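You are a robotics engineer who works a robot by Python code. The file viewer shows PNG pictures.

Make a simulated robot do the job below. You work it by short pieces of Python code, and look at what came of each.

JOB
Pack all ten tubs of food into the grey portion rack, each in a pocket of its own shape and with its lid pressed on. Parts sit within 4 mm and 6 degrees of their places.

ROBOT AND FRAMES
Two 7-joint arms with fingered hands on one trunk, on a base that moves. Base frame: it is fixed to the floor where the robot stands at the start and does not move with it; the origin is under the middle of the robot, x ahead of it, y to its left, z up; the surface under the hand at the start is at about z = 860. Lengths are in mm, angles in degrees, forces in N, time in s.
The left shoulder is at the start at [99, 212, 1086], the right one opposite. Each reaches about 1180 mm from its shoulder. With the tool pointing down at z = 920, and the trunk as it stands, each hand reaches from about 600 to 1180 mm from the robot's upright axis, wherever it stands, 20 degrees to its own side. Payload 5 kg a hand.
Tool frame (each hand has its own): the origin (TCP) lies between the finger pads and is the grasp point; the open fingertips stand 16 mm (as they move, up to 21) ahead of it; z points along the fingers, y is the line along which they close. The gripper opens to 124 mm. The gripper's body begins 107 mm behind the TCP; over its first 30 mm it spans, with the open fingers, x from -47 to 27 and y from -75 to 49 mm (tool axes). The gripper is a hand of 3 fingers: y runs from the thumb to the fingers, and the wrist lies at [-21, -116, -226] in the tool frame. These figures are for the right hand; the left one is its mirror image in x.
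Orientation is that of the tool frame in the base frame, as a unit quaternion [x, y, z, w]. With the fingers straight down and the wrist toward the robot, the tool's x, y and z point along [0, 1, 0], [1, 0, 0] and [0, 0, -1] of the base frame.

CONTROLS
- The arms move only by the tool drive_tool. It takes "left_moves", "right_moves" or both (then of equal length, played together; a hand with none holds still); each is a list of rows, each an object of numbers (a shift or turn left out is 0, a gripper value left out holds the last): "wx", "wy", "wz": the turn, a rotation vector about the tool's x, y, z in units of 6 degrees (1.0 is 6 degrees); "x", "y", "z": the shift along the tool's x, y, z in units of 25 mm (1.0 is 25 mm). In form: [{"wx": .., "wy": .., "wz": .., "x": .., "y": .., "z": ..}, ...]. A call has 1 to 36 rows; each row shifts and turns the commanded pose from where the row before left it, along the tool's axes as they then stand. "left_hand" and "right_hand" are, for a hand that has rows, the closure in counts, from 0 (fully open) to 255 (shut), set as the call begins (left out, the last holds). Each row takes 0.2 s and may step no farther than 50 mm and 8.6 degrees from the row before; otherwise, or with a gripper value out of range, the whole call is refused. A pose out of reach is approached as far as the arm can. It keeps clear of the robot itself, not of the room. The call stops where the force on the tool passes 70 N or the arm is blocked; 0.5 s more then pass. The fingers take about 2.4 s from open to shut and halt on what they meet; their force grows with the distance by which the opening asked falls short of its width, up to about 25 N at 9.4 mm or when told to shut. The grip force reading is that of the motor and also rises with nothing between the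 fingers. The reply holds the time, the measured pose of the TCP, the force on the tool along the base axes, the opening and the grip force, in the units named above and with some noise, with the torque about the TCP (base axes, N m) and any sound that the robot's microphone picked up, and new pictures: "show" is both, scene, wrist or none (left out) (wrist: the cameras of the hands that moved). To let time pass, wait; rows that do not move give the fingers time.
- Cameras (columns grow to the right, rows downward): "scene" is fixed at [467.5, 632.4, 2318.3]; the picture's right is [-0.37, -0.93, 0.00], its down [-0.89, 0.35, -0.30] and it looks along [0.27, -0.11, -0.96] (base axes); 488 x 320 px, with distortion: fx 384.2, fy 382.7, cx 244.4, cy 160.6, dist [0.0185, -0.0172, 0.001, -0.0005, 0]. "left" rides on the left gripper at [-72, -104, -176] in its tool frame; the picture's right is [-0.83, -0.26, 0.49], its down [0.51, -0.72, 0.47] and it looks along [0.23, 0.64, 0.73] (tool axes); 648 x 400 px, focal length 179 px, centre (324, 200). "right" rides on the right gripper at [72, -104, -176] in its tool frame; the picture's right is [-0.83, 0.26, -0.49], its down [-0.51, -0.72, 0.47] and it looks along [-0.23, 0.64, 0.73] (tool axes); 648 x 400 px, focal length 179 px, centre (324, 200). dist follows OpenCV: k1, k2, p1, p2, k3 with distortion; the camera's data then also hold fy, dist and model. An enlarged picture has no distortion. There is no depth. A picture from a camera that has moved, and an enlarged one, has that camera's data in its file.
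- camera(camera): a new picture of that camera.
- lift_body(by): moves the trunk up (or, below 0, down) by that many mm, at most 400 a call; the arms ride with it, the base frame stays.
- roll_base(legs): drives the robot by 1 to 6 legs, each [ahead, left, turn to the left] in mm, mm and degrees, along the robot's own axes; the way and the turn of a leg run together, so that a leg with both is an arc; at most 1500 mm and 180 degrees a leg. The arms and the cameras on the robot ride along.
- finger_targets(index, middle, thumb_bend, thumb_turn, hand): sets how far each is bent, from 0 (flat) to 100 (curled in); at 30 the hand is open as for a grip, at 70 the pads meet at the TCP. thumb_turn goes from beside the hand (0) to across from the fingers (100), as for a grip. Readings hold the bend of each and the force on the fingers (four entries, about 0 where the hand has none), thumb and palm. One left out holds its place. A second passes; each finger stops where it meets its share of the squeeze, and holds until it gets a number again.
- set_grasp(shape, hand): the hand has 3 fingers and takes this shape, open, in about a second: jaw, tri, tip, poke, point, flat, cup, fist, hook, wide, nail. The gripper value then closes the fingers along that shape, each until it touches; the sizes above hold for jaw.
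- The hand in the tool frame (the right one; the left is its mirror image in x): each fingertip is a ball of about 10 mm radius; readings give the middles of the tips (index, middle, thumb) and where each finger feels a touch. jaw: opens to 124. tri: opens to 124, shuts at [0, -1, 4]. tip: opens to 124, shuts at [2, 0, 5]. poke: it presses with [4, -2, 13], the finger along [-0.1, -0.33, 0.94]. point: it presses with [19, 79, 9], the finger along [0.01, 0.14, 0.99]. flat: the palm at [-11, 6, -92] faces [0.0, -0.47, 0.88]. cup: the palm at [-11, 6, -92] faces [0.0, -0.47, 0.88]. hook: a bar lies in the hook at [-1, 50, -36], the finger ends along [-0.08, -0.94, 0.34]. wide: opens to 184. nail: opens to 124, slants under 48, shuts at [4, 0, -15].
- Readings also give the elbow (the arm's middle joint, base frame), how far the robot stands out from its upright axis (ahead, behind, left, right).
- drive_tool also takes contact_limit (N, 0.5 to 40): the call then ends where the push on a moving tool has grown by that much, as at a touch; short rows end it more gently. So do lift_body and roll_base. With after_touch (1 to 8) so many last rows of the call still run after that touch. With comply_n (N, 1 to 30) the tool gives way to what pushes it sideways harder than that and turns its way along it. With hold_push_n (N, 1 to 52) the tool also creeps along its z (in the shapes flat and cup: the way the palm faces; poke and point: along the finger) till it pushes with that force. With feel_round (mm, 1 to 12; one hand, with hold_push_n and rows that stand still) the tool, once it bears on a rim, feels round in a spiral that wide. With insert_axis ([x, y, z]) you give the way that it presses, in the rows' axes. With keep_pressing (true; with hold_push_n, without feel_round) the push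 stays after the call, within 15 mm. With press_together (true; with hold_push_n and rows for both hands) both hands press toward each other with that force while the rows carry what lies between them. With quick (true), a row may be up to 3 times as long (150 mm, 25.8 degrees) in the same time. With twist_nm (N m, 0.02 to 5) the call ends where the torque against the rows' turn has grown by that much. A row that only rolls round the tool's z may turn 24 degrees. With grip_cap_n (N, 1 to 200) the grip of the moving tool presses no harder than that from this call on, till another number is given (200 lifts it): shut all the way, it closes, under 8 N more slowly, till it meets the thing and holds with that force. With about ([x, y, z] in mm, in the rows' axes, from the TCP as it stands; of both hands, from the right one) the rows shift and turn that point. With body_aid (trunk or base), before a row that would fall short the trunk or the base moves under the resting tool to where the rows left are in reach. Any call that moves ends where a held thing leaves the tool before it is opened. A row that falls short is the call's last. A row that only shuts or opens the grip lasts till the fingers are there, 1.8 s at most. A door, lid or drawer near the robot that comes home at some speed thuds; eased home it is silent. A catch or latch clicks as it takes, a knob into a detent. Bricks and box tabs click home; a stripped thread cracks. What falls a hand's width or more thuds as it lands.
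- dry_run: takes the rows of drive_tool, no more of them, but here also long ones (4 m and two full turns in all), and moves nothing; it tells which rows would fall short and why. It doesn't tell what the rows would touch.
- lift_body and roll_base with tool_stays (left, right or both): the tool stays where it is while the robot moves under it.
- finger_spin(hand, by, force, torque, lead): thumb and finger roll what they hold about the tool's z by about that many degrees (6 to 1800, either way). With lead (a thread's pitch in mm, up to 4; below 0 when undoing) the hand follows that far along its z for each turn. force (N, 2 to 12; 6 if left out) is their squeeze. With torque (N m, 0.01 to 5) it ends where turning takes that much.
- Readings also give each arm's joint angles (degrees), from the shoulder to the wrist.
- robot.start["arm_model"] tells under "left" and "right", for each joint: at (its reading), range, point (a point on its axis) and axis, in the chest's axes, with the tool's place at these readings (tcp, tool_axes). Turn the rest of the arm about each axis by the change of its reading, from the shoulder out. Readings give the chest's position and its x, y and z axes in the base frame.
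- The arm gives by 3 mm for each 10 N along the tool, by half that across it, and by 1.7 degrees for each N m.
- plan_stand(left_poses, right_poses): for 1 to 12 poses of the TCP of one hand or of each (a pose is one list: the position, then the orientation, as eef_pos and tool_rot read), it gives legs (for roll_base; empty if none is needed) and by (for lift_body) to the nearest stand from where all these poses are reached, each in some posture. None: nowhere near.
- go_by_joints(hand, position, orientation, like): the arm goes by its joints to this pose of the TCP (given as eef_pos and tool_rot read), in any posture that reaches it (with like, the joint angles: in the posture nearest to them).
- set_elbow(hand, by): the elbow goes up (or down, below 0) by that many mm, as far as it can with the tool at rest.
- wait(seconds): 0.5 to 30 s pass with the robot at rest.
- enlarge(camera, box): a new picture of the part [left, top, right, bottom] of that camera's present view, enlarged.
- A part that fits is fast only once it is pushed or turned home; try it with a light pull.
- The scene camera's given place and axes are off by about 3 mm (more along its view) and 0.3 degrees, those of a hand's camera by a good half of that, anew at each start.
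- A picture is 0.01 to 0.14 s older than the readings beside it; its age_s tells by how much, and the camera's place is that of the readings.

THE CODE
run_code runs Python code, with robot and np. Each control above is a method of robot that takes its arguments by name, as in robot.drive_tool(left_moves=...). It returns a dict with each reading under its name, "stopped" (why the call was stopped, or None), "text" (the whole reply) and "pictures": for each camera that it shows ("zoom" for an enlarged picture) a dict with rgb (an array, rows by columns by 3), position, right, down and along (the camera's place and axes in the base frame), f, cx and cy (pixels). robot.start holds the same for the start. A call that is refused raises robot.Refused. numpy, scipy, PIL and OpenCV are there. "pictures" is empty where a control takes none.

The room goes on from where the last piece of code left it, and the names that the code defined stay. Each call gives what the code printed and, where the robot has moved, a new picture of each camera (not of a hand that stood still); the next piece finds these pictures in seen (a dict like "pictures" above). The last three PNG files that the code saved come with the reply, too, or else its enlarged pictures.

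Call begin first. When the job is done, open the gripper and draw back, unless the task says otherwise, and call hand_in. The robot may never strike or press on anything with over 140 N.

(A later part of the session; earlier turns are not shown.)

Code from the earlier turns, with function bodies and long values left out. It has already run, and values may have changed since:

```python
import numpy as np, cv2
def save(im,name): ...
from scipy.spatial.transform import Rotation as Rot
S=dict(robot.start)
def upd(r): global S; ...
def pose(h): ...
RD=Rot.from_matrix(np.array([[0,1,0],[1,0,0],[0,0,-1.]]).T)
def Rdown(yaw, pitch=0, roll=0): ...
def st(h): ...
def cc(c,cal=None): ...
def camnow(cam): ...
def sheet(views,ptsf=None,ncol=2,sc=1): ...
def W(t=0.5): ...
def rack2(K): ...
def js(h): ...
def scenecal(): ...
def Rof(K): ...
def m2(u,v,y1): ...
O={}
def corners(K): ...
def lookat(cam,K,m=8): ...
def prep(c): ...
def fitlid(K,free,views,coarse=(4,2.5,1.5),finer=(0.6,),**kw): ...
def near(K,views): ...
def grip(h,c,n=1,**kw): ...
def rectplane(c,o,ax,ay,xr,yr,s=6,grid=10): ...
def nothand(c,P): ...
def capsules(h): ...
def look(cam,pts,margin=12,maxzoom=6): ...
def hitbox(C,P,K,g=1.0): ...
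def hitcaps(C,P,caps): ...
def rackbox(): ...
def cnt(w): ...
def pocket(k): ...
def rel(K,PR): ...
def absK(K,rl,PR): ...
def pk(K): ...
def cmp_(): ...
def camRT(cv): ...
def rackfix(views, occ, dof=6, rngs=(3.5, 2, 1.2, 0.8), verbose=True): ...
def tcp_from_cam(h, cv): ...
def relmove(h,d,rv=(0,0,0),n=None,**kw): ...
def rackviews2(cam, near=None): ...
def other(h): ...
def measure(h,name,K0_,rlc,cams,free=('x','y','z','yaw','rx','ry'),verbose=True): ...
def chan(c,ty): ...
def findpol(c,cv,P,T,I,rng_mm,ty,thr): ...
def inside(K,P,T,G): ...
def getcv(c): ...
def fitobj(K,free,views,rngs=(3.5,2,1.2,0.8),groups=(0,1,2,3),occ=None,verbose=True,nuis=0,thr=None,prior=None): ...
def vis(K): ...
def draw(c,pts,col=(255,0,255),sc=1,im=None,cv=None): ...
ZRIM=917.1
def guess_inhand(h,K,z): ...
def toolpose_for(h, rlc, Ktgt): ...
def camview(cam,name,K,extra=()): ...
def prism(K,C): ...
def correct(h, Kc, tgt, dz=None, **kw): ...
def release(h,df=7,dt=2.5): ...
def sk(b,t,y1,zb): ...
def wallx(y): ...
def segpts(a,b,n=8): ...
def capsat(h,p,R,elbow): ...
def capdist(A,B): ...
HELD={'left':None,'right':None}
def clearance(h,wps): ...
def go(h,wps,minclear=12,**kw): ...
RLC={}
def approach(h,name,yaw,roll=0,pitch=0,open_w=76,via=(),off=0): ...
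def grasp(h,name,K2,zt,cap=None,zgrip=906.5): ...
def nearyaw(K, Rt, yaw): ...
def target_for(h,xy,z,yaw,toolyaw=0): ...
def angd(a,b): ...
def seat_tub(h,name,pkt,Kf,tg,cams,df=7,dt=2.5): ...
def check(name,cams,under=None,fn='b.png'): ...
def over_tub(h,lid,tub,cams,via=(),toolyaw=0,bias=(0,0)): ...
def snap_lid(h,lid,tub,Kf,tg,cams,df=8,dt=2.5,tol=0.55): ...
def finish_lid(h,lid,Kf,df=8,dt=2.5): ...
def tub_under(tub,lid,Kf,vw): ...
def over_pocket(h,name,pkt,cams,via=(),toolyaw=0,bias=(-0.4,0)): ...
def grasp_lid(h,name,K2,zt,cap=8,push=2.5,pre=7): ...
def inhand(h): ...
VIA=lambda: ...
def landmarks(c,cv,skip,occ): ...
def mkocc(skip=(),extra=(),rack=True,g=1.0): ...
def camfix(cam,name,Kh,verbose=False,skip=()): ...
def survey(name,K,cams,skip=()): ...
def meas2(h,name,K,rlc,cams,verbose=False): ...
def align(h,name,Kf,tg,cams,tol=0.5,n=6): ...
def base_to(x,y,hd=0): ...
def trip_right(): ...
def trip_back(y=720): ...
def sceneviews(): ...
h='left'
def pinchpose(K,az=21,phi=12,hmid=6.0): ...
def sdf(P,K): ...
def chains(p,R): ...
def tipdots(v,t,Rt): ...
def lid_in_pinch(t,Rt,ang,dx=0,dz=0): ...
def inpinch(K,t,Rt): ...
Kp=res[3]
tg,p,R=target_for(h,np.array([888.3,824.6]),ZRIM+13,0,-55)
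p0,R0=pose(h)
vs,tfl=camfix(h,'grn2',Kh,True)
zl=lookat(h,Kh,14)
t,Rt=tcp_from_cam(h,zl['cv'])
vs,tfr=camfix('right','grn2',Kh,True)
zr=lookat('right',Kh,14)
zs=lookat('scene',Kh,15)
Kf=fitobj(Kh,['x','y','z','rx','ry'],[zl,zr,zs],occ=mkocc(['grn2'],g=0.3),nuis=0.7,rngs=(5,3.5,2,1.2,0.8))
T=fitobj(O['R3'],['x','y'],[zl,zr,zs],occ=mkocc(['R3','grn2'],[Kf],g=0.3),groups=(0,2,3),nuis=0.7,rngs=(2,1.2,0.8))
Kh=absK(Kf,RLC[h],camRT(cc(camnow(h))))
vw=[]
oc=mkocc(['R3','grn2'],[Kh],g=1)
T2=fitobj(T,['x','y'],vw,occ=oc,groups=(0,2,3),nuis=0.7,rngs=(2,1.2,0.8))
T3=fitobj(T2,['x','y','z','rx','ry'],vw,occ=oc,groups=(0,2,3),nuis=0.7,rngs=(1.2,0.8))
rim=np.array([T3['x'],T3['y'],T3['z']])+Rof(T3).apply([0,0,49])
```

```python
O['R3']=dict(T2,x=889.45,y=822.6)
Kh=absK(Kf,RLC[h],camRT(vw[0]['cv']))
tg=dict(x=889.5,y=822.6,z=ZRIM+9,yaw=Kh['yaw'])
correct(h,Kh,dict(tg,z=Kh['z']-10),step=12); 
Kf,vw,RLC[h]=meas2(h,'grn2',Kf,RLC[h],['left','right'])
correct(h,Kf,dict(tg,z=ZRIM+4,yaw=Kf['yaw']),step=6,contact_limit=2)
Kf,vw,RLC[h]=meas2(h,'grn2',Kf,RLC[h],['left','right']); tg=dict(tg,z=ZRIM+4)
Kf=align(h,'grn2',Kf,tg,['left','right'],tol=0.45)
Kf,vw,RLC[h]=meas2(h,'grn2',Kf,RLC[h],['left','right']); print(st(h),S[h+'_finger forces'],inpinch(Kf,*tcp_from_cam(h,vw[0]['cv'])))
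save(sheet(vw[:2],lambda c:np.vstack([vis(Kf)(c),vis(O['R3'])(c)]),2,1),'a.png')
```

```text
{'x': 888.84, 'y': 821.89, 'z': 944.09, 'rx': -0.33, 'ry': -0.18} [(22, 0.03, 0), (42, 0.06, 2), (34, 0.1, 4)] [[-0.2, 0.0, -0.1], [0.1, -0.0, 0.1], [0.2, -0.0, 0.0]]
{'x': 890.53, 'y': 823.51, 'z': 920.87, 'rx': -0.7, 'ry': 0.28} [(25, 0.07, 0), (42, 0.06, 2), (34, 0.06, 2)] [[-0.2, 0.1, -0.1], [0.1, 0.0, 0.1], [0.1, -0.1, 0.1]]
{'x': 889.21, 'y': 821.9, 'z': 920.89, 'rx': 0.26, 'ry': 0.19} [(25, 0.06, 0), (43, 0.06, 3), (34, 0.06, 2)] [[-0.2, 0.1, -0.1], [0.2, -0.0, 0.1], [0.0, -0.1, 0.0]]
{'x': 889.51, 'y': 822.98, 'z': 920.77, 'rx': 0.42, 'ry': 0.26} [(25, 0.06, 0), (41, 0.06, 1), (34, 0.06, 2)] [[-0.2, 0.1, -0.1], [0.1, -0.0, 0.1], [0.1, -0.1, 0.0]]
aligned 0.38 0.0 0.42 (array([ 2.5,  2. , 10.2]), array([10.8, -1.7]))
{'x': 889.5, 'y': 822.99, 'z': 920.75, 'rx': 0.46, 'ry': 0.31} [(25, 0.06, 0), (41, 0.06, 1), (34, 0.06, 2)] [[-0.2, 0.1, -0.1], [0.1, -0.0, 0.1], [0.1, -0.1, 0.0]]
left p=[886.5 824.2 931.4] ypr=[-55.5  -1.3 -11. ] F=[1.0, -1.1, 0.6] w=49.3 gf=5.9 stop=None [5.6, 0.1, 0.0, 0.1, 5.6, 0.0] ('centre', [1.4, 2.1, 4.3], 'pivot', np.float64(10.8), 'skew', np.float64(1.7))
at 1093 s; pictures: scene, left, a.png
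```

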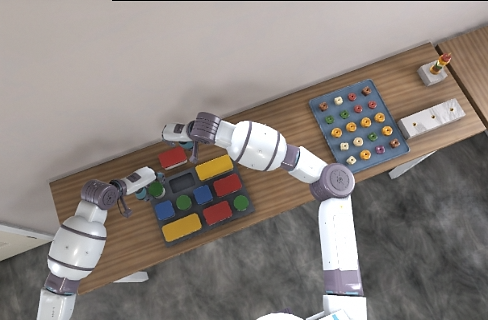

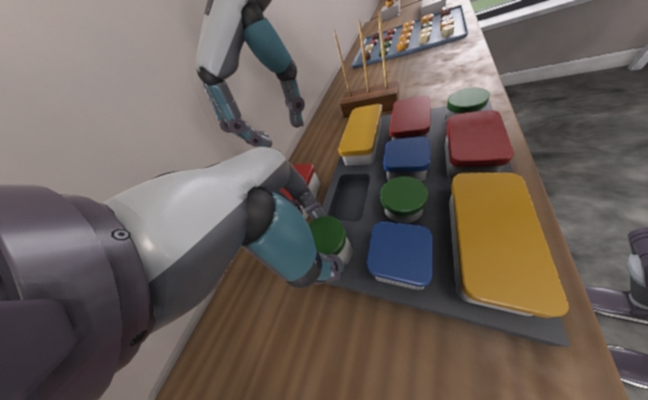

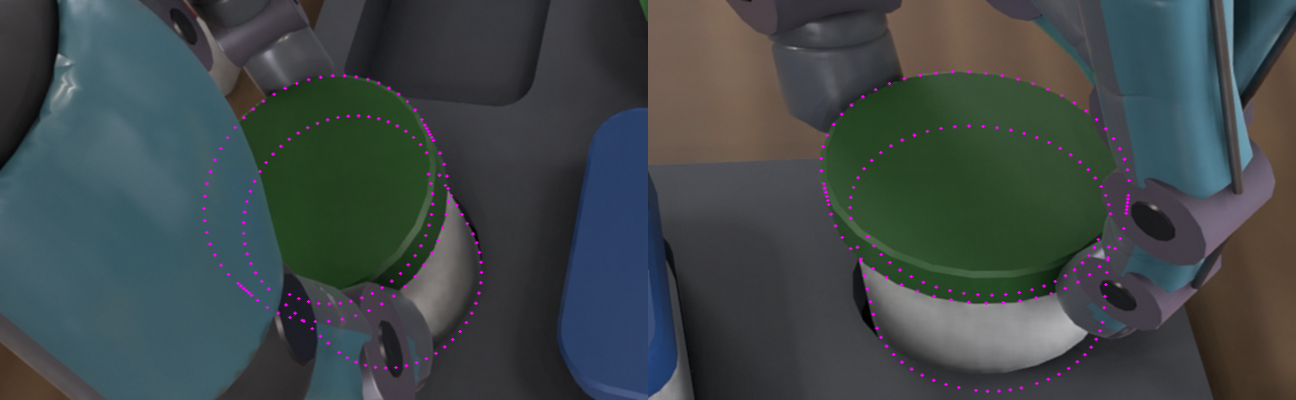

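```python
Kf,sn=snap_lid(h,'grn2','R3',Kf,tg,['left','right'],tol=0.55); print(S[h+'_finger forces'],S[h+'_fingertips'])
```

```text
aligned 0.39 0.0 0.46 (array([ 2.5,  1.9, 10.2]), array([10.7, -1.7]))
  >> stopped in row 15 (left hand): the force on the tool changed by as much as was asked; the commanded pose now lies on the row's line, as far along as the tool got
down 10.5 of 12.4 left p=[886.3 823.7 920.9] ypr=[-55.5  -1.3 -11. ] F=[-0.8, -0.2, 2.6] w=50.0 gf=5.8 stop=None [-0.01, -0.16, 2.01]
{'x': 889.36, 'y': 822.87, 'z': 911.07, 'rx': 1.27, 'ry': -5.51} [(25, 0.09, 0), (38, 0.07, 0), (32, 0.22, 7)] [[-0.0, -0.0, 0.0], [0.3, -0.0, -0.0], [-0.2, 0.0, -0.0]]
snap False
[6.0, 0.0, 0.0, 0.0, 6.0, 0.0] [[0.1, 35.6, 5.1], [12.8, -3.4, -70.6], [0.3, -32.7, 4.0]]
at 1097 s; pictures: scene, left, a.png
```

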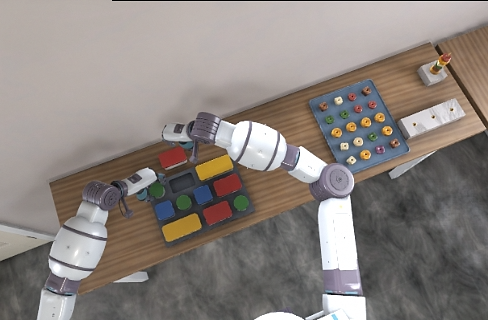

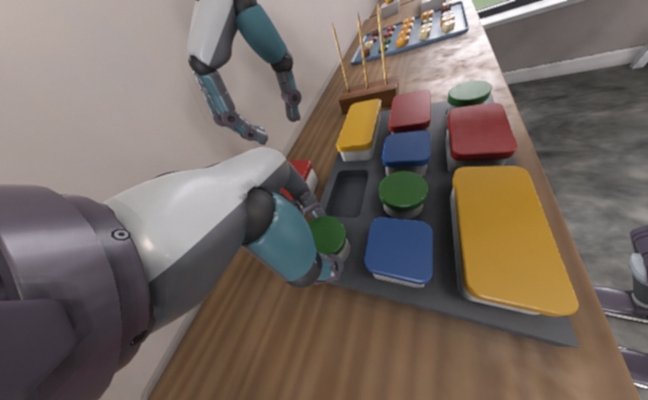

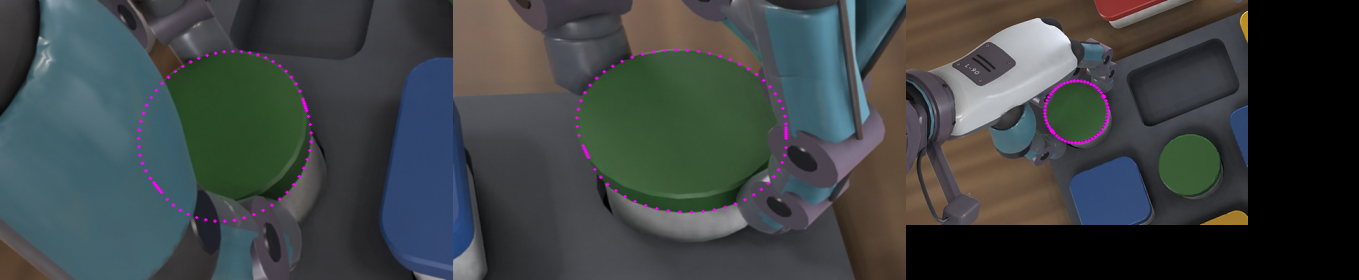

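```python
Kf,vw,RLC[h]=meas2(h,'grn2',Kf,RLC[h],['left','right'])
Kf=fitobj(Kf,['x','y','z','rx','ry'],vw,occ=mkocc(['grn2','R3'],g=0.3),rngs=(1.5,1.0,0.7),nuis=0.7)
print('up',Rof(Kf).apply([0,0,1]).round(3),inpinch(Kf,*tcp_from_cam(h,vw[0]['cv'])))
Tn=tub_under('R3','grn2',Kf,vw)
save(sheet(vw[:2],None,2,1),'b.png')
save(sheet(vw,lambda c:np.vstack([vis(Kf)(c),vis(Tn)(c)]),2,1),'a.png')
```

```text
{'x': 889.44, 'y': 822.94, 'z': 910.9, 'rx': 0.8, 'ry': -6.59} [(24, 0.07, 0), (39, 0.06, 0), (31, 0.19, 4)] [[-0.1, 0.1, -0.1], [0.3, -0.1, 0.1], [-0.2, -0.0, 0.0]]
{'x': 889.5, 'y': 822.95, 'z': 910.81, 'rx': 0.58, 'ry': -6.96} [(24, 0.07, 0), (39, 0.07, 0), (31, 0.17, 4)] [[-0.1, 0.2, -0.1], [0.3, -0.1, 0.1], [-0.2, -0.0, 0.0]]
up [-0.096 -0.074  0.993] ('centre', [1.2, 2.3, 3.7], 'pivot', np.float64(18.1), 'skew', np.float64(1.6))
{'x': 889.45, 'y': 822.6} []
at 1097 s; pictures: b.png, a.png
```

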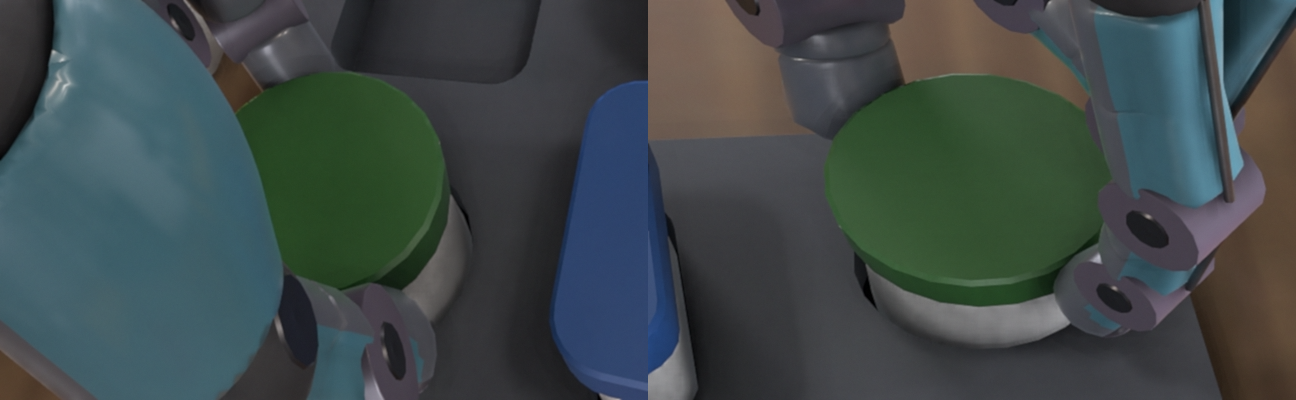

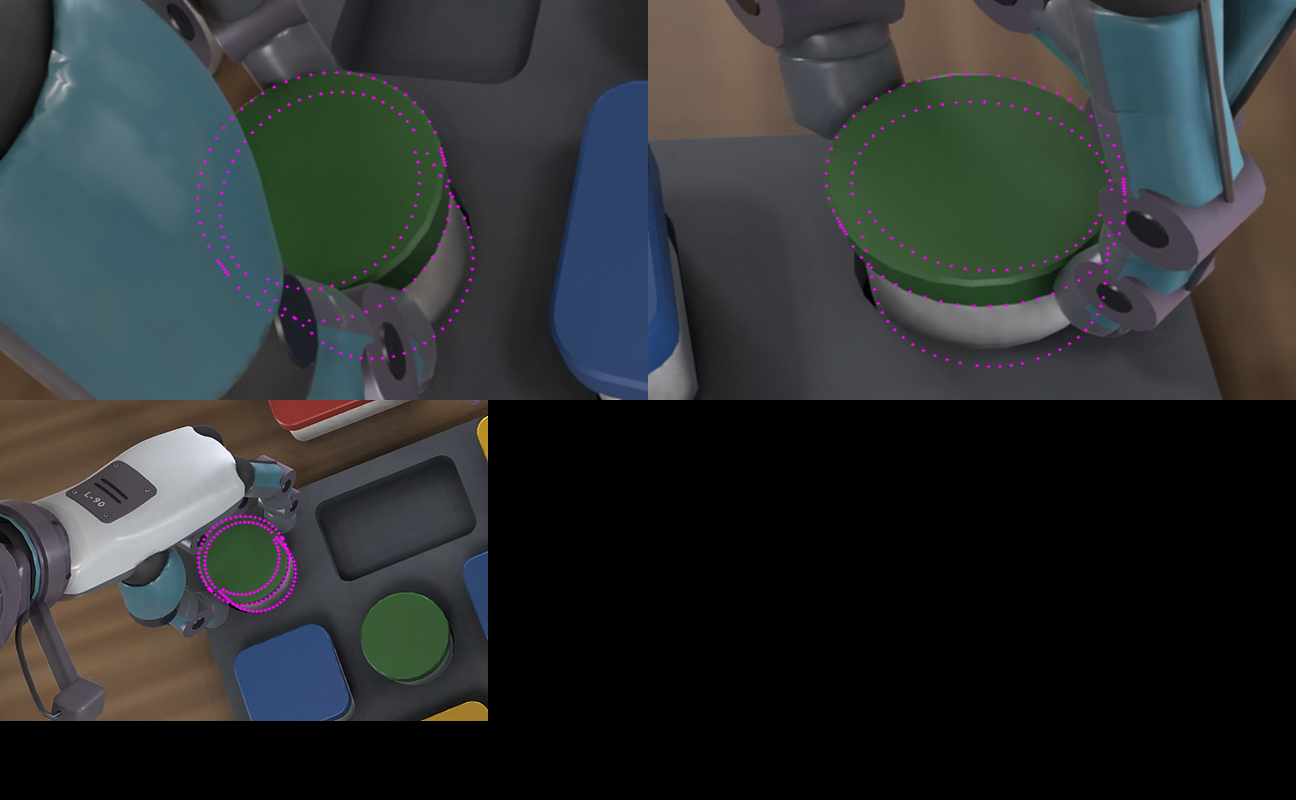

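```python
grip(h,255,1,grip_cap_n=8); W(); print(st(h),S[h+'_finger forces'],S[h+'_mean force'])
up=Rof(Kf).apply([0,0,1]); ax=np.cross(up,[0,0,1]); ax/=np.linalg.norm(ax)
p,R=pose(h); c=np.array([Kf['x'],Kf['y'],Kf['z']])+6*up; D=Rot.from_rotvec(ax*7,degrees=True)
d=c+D.apply(p-c)-p+np.array([0.3,0.2,-1.5])
r=relmove(h,d,ax*7,step=0.6,rstep=2,contact_limit=4); tx=r['text']; W(); print(st(h),S[h+'_mean force'])
if 'snap' not in tx+S['text'] and S[h+'_mean force'][2]<5:
    r=relmove(h,[0,0,-4],step=0.8,contact_limit=4); tx+=r['text']; W(); print(st(h),S[h+'_mean force'])
print('snap' in tx+S['text'])
Kf,vw,RLC[h]=meas2(h,'grn2',Kf,RLC[h],['left','right'])
Kf=fitobj(Kf,['x','y','z','rx','ry'],vw,occ=mkocc(['grn2','R3'],g=0.3),rngs=(2.5,1.5,1.0,0.7),nuis=0.7)
print('up',Rof(Kf).apply([0,0,1]).round(3),inpinch(Kf,*tcp_from_cam(h,vw[0]['cv'])))
save(sheet(vw,vis(Kf),2,1),'a.png')
```

```text
left p=[886.2 823.7 920.9] ypr=[-55.5  -1.3 -11. ] F=[0.1, 0.4, 1.5] w=49.1 gf=7.6 stop=None [7.7, 0.0, 0.0, 0.0, 7.9, 0.1] [0.04, -0.04, 1.85]
left p=[887.3 823.9 920.2] ypr=[-55.2  -1.9 -17.9] F=[-1.4, -0.4, 3.0] w=49.6 gf=7.9 stop=None [-1.97, -0.65, 3.73]
  >> stopped in row 5 (left hand): the force on the tool changed by as much as was asked; the commanded pose now lies on the row's line, as far along as the tool got
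left p=[887.  824.  920.1] ypr=[-55.2  -1.9 -17.9] F=[-1.2, -0.2, 2.8] w=50.3 gf=7.8 stop=None [-0.22, -0.11, 2.0]
False
{'x': 889.77, 'y': 823.24, 'z': 910.62, 'rx': 0.51, 'ry': -6.29} [(25, 0.07, 1), (50, 0.09, 3), (43, 0.18, 10)] [[-0.2, 0.2, -0.1], [0.2, -0.2, 0.0], [-0.1, -0.0, 0.1]]
{'x': 889.92, 'y': 823.27, 'z': 910.52, 'rx': 0.02, 'ry': -7.43} [(25, 0.06, 0), (50, 0.06, 3), (43, 0.15, 9)] [[-0.2, 0.3, -0.2], [0.3, -0.3, 0.1], [-0.1, -0.0, 0.1]]
up [-0.108 -0.071  0.992] ('centre', [0.9, 2.6, 3.4], 'pivot', np.float64(25.5), 'skew', np.float64(1.6))
at 1102 s; pictures: scene, left, a.png
```

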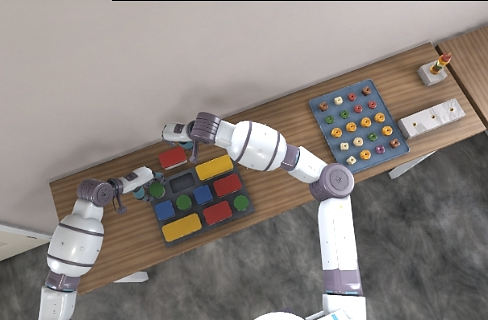

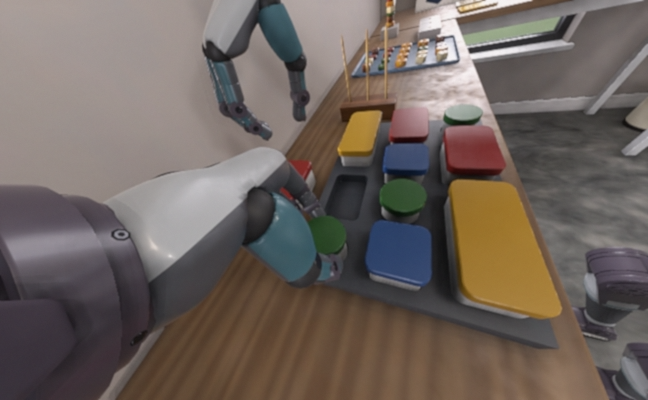

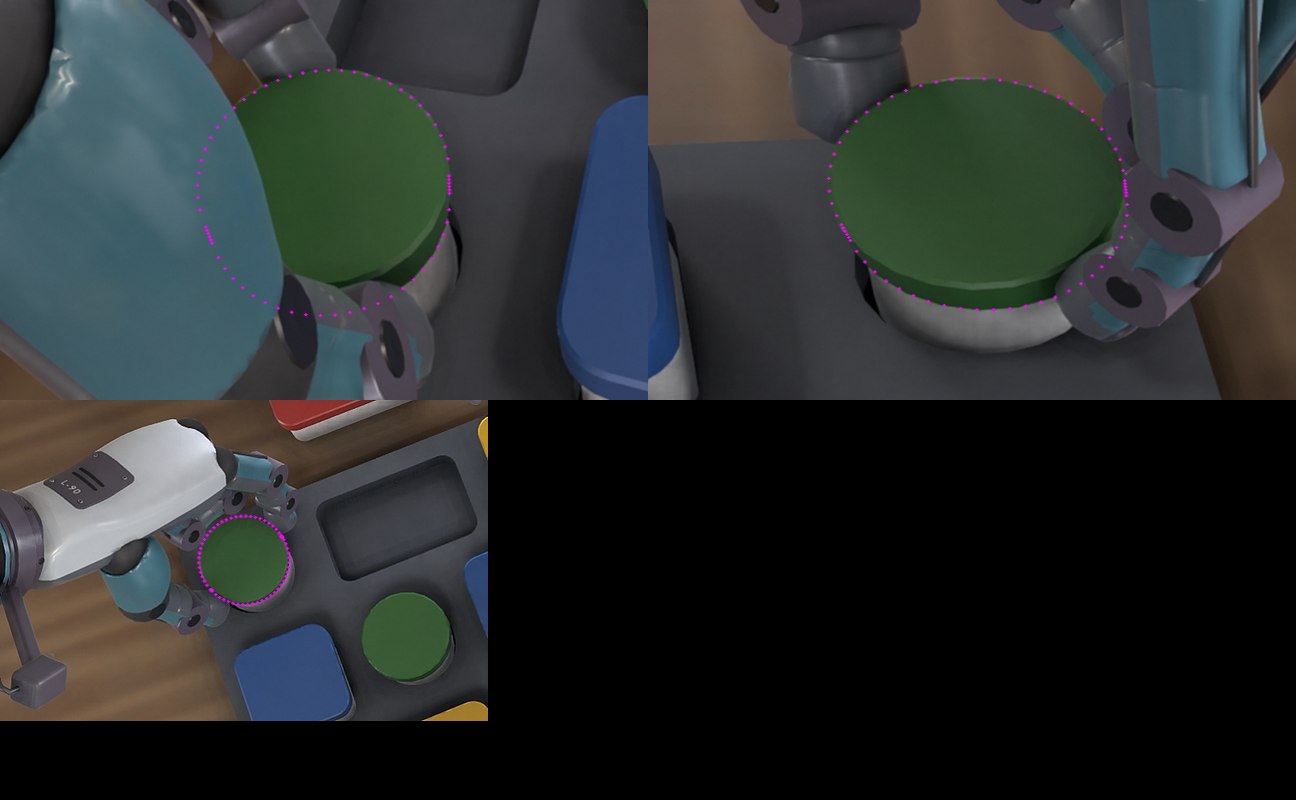

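```python
RLC[h]=rel(Kf,camRT(vw[0]['cv']))
r=relmove(h,[0,0,5],step=1,contact_limit=5); W(); print(st(h),S[h+'_mean force'])
Kf,vw,RLC[h]=meas2(h,'grn2',Kf,RLC[h],['left','right']); print('up',Rof(Kf).apply([0,0,1]).round(3),inpinch(Kf,*tcp_from_cam(h,vw[0]['cv'])))
save(sheet(vw,vis(Kf),2,1),'a.png')
```

```text
left p=[887.5 825.2 924.2] ypr=[-55.2  -1.8 -17.9] F=[-0.1, 0.9, -1.0] w=49.2 gf=7.9 stop=None [-0.16, 0.62, -0.54]
{'x': 890.05, 'y': 822.94, 'z': 913.9, 'rx': -0.38, 'ry': -5.64} [(26, 0.06, 0), (50, 0.05, 0), (45, 0.09, 2)] [[-0.2, 0.2, -0.2], [0.2, -0.2, 0.1], [0.0, -0.0, 0.1]]
up [-0.086 -0.048  0.995] ('centre', [1.3, 2.3, 4.1], 'pivot', np.float64(23.7), 'skew', np.float64(1.2))
at 1104 s; pictures: scene, left, a.png
```

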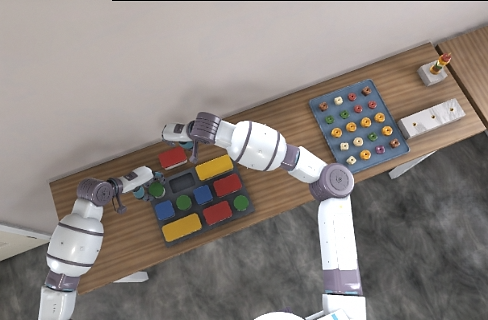

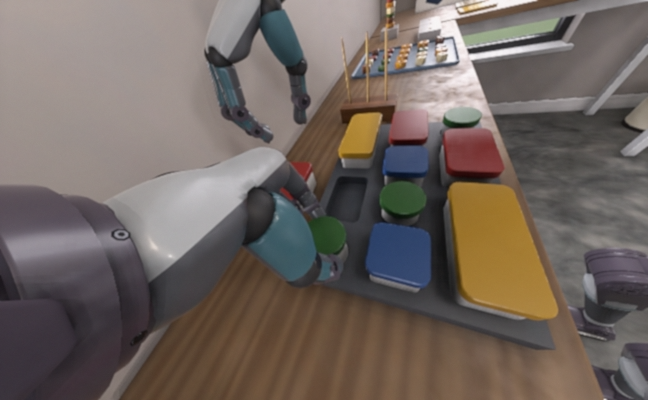

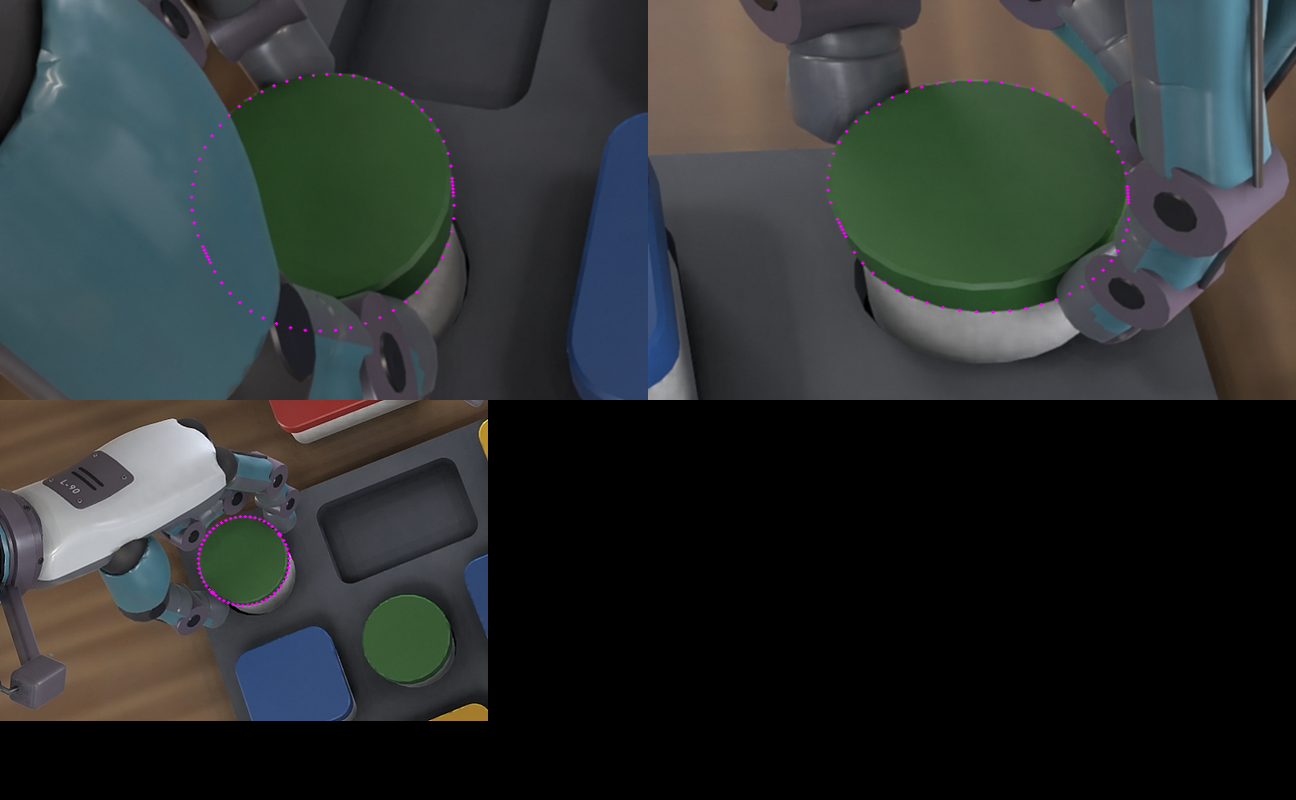

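```python
tg2=dict(x=Kf['x']+0.1,y=Kf['y']+0.2,z=Kf['z']-0.8,yaw=Kf['yaw'])
correct(h,Kf,tg2,step=0.6,rstep=1.5,contact_limit=2.5); print(st(h),S[h+'_mean force'])
Kf,vw,RLC[h]=meas2(h,'grn2',Kf,RLC[h],['left','right'])
Kf=fitobj(Kf,['x','y','z','rx','ry'],vw,occ=mkocc(['grn2','R3'],g=0.3),rngs=(2.5,1.5,1.0,0.7),nuis=0.7); RLC[h]=rel(Kf,camRT(vw[0]['cv']))
print('up',Rof(Kf).apply([0,0,1]).round(3),inpinch(Kf,*tcp_from_cam(h,vw[0]['cv'])))
save(sheet(vw,vis(Kf),2,1),'a.png')
```

```text
left p=[886.2 824.4 924. ] ypr=[-55.   -1.1 -23.7] F=[-0.8, 0.2, -1.2] w=50.0 gf=8.5 stop=None [0.19, 0.94, -0.87]
{'x': 889.46, 'y': 822.55, 'z': 913.29, 'rx': 1.29, 'ry': -3.53} [(25, 0.08, 0), (53, 0.07, 0), (44, 0.12, 2)] [[-0.1, 0.1, -0.1], [0.1, -0.1, -0.0], [0.0, -0.0, 0.1]]
{'x': 889.53, 'y': 822.57, 'z': 913.2, 'rx': 1.1, 'ry': -4.14} [(25, 0.06, 0), (53, 0.07, 0), (44, 0.12, 2)] [[-0.1, 0.2, -0.1], [0.1, -0.2, 0.0], [-0.0, -0.0, 0.1]]
up [-0.05  -0.055  0.997] ('centre', [0.8, 2.5, 3.7], 'pivot', np.float64(28.1), 'skew', np.float64(2.1))
at 1106 s; pictures: scene, left, a.png
```

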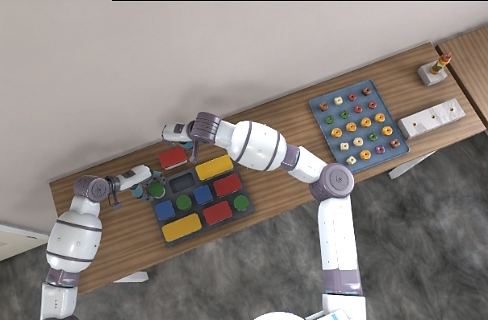

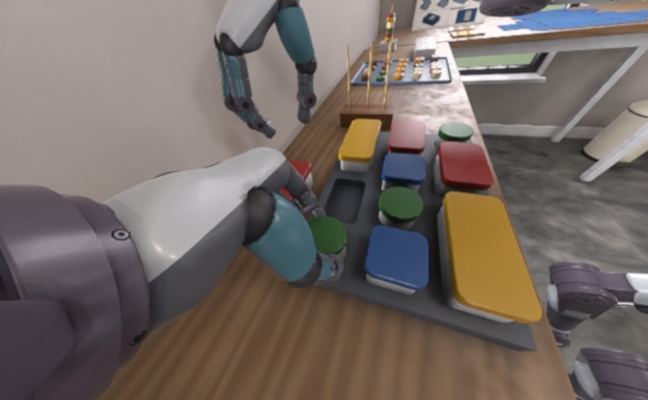

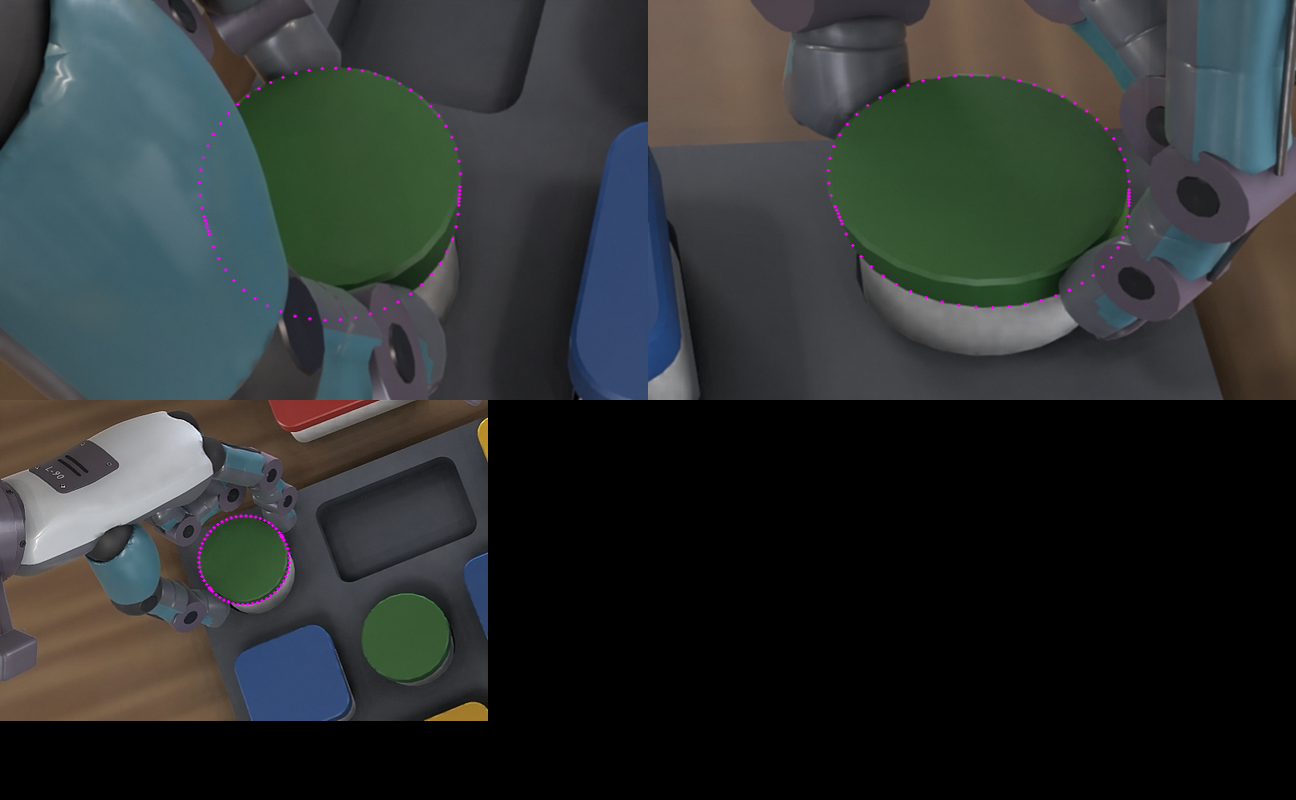

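```python
r=relmove(h,[0.3,0.3,-5],step=0.7,contact_limit=2.5); W(); print(st(h),S[h+'_mean force'])
for i in range(3):
    if S[h+'_mean force'][2]>-0.2: break
    relmove(h,[0,0,-0.8]); W(); print(st(h),S[h+'_mean force'])
Kf,vw,RLC[h]=meas2(h,'grn2',Kf,RLC[h],['left','right'])
grip(h,cnt(66),1); W(); HELD[h]=None; print(st(h),S[h+'_fingertips'],S[h+'_finger forces'])
p,R=pose(h); relmove(h,-R.apply([0,0,35]),step=7); W()
O['grn2']=dict(Kf)
vw=survey('grn2',Kf,['left','right','scene'],)
Kf=fitobj(Kf,['x','y','z','rx','ry'],vw,occ=mkocc(['grn2','R3'],g=0.3),rngs=(2.5,1.5,1.0,0.7),nuis=0.7); O['grn2']=dict(Kf)
print('up',Rof(Kf).apply([0,0,1]).round(3))
save(sheet(vw,vis(Kf),2,1),'a.png')
```

```text
>> stopped in row 8 (left hand): the force on the tool changed by as much as was asked; the commanded pose now lies on the row's line, as far along as the tool got
left p=[886.5 825.9 920.5] ypr=[-55.   -1.1 -23.7] F=[0.4, -0.1, 2.1] w=49.8 gf=8.3 stop=None [-0.18, -0.91, 1.06]
{'x': 889.32, 'y': 823.22, 'z': 910.76, 'rx': 0.81, 'ry': -6.28} [(25, 0.05, 0), (52, 0.06, 0), (44, 0.23, 10)] [[-0.2, 0.2, -0.1], [0.2, -0.2, 0.0], [0.0, -0.0, 0.1]]
left p=[886.6 825.9 920.1] ypr=[-55.   -1.1 -23.7] F=[0.3, 0.2, 0.3] w=66.2 gf=0.1 stop=None [[0.4, 43.1, 5.2], [13.3, -4.5, -56.6], [0.3, -43.4, 3.8]] [0.1, 0.1, 0.0, 0.0, 0.1, 0.0]
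{'x': 889.42, 'y': 823.13, 'z': 910.63, 'rx': 0.35, 'ry': -6.9} [(35, 0.04, 0), (59, 0.06, 0), (67, 0.14, 10)] [[-0.1, 0.2, -0.1], [0.2, -0.3, -0.0], [-0.1, 0.0, 0.1]]
up [-0.098 -0.07   0.993]
at 1113 s; pictures: scene, left, a.png
```

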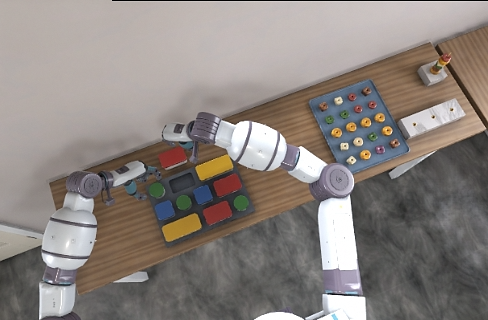

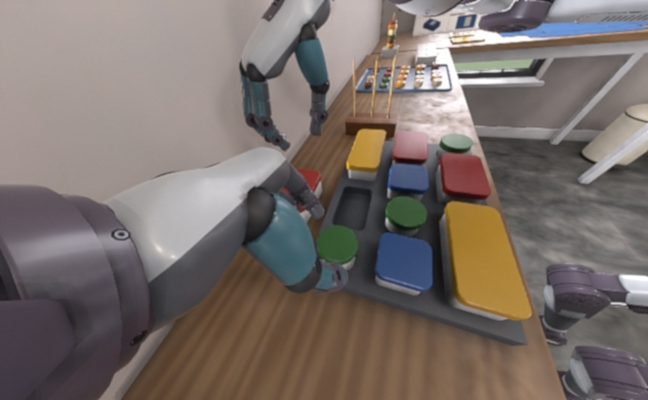

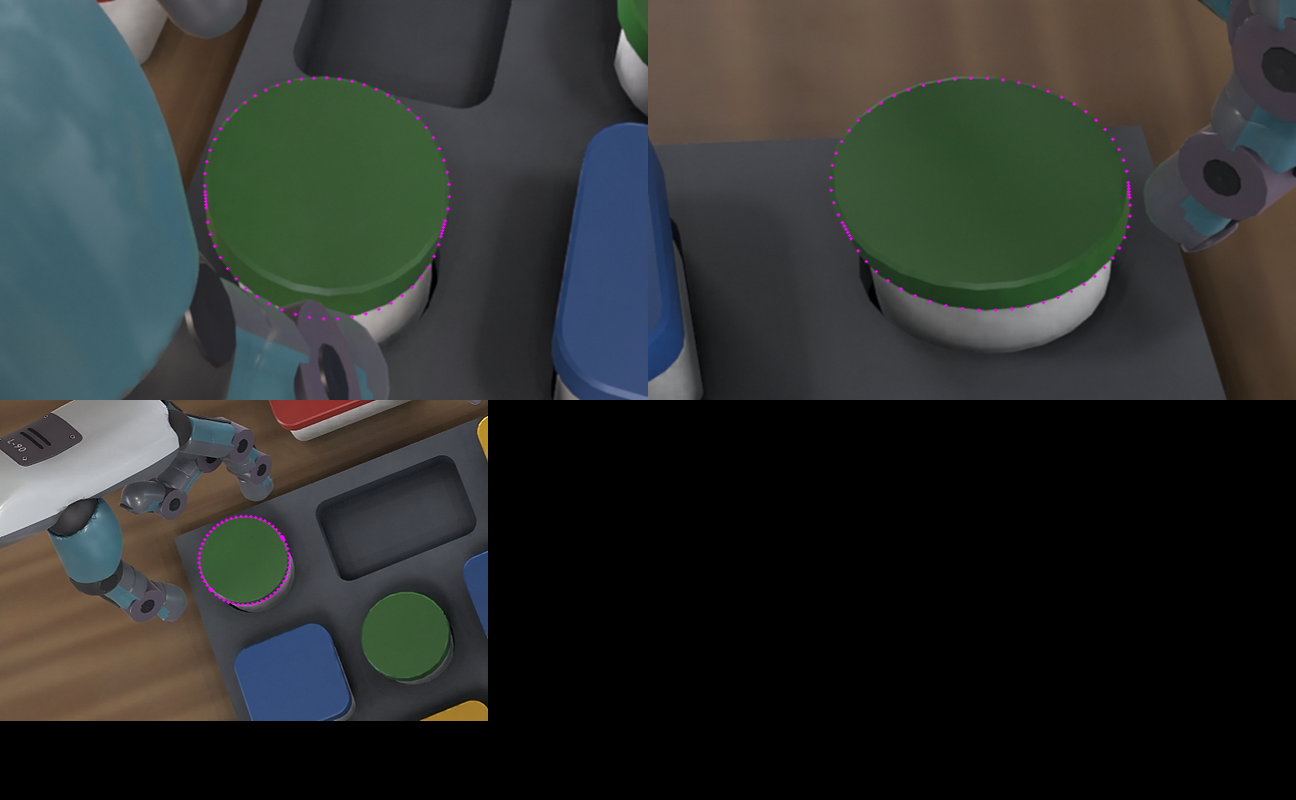

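```python
go(h,[([905,838,985],Rdown(-50))],step=15); 
upd(robot.set_grasp(shape='poke',hand=h)); W(); print(S[h+'_shape'],S[h+'_fingertips'],S[h+'_bend'],S[h+'_grip_width'])
up=Rof(Kf).apply([0,0,1]); e=-up[:2]/np.linalg.norm(up[:2]); top=np.array([Kf['x'],Kf['y'],Kf['z']])+12.1*up
PP=top+np.r_[16*e,16*np.linalg.norm(up[:2])]; print('press point',PP)
ft=np.array(S[h+'_fingertips']); i=int(np.argmax(ft[:,2])); R=Rdown(-50)
pT=PP+[0,0,10]-R.apply(ft[i]); print(i,pT)
go(h,[(pT+[0,0,10],R)],step=10); W()
vs,tf=camfix(h,'grn2',Kf,True); zl=lookat(h,Kf,14); tf(zl); t,Rt=tcp_from_cam(h,zl['cv']); print('tcp',t,'tip',t+Rt.apply(ft[i]))
zr=lookat('right',Kf,25)
save(sheet([zl,zr],PP[None],2,1),'a.png')
```

```text
clear {'skew': 352, 'wall': 104, 'other': 73, 'elbowz': 1103}
poke [[-4.4, 0.9, 3.9], [13.0, -4.7, -57.3], [-8.8, -3.4, -49.2]] [71.0, 93.0, 100.0, 100.0] 0.3
press point [901.21884494 831.63829826 924.56804792]
0 [904.01093165 835.15600374 938.46804792]
  clear {'skew': 350, 'wall': 124, 'other': 77, 'elbowz': 1121}
  camfix left [ 2.08 -0.24  0.87 -0.01  0.17 -0.2 ] 952 0.106
tcp [905.26002442 834.7500966  947.88282146] tip [902.46048611 831.24535811 943.97649412]
at 1118 s; pictures: scene, left, a.png
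```

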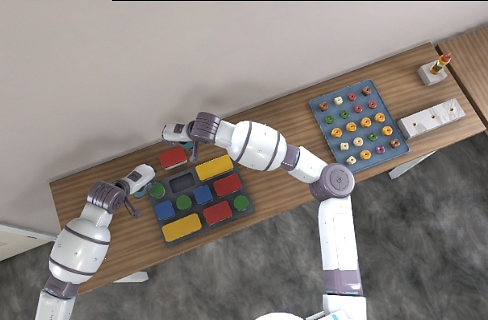

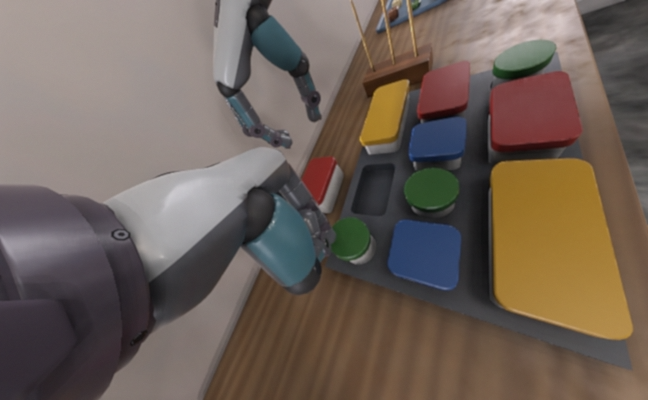

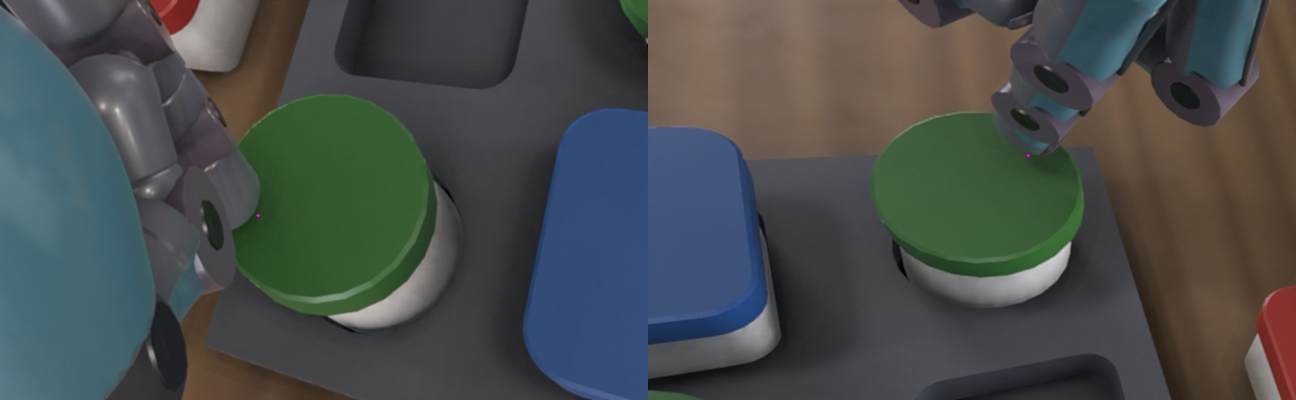

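```python
relmove(h,[-1.2,0.3,-4],step=2,contact_limit=2)
r=relmove(h,[0,0,-14],step=0.8,contact_limit=7); tx=r['text']; W(); print(st(h),S[h+'_mean force'],S[h+'_finger forces'],S[h+'_fingertips'][0],'snap' in tx+S['text'])
vw=survey('grn2',Kf,['left','right','scene'])
Kf=fitobj(Kf,['x','y','z','rx','ry'],vw,occ=mkocc(['grn2','R3'],g=0.3),rngs=(4,2.5,1.5,1.0,0.7),nuis=0.7); O['grn2']=dict(Kf)
print('up',Rof(Kf).apply([0,0,1]).round(3))
save(sheet(vw,vis(Kf),2,1),'a.png')
```

```text
>> stopped in row 12 (left hand): the force on the tool changed by as much as was asked; the commanded pose now lies on the row's line, as far along as the tool got
left p=[903.5 835.9 940.7] ypr=[-49.9   0.1   0. ] F=[0.5, -0.2, 2.2] w=0.3 gf=0.1 stop=None [-0.04, -0.26, 1.62] [2.1, 0.1, 0.1, 0.0, 0.1, 0.1] [-4.4, 0.9, 3.9] False
{'x': 889.04, 'y': 823.98, 'z': 911.03, 'rx': 7.77, 'ry': -4.11} [(53, 0.07, 3), (55, 0.09, 0), (52, 0.08, 5)] [[-0.2, 0.2, -0.2], [0.2, -0.1, 0.2], [0.0, -0.1, -0.0]]
up [ 0.014 -0.152  0.988]
at 1122 s; pictures: scene, left, a.png
```

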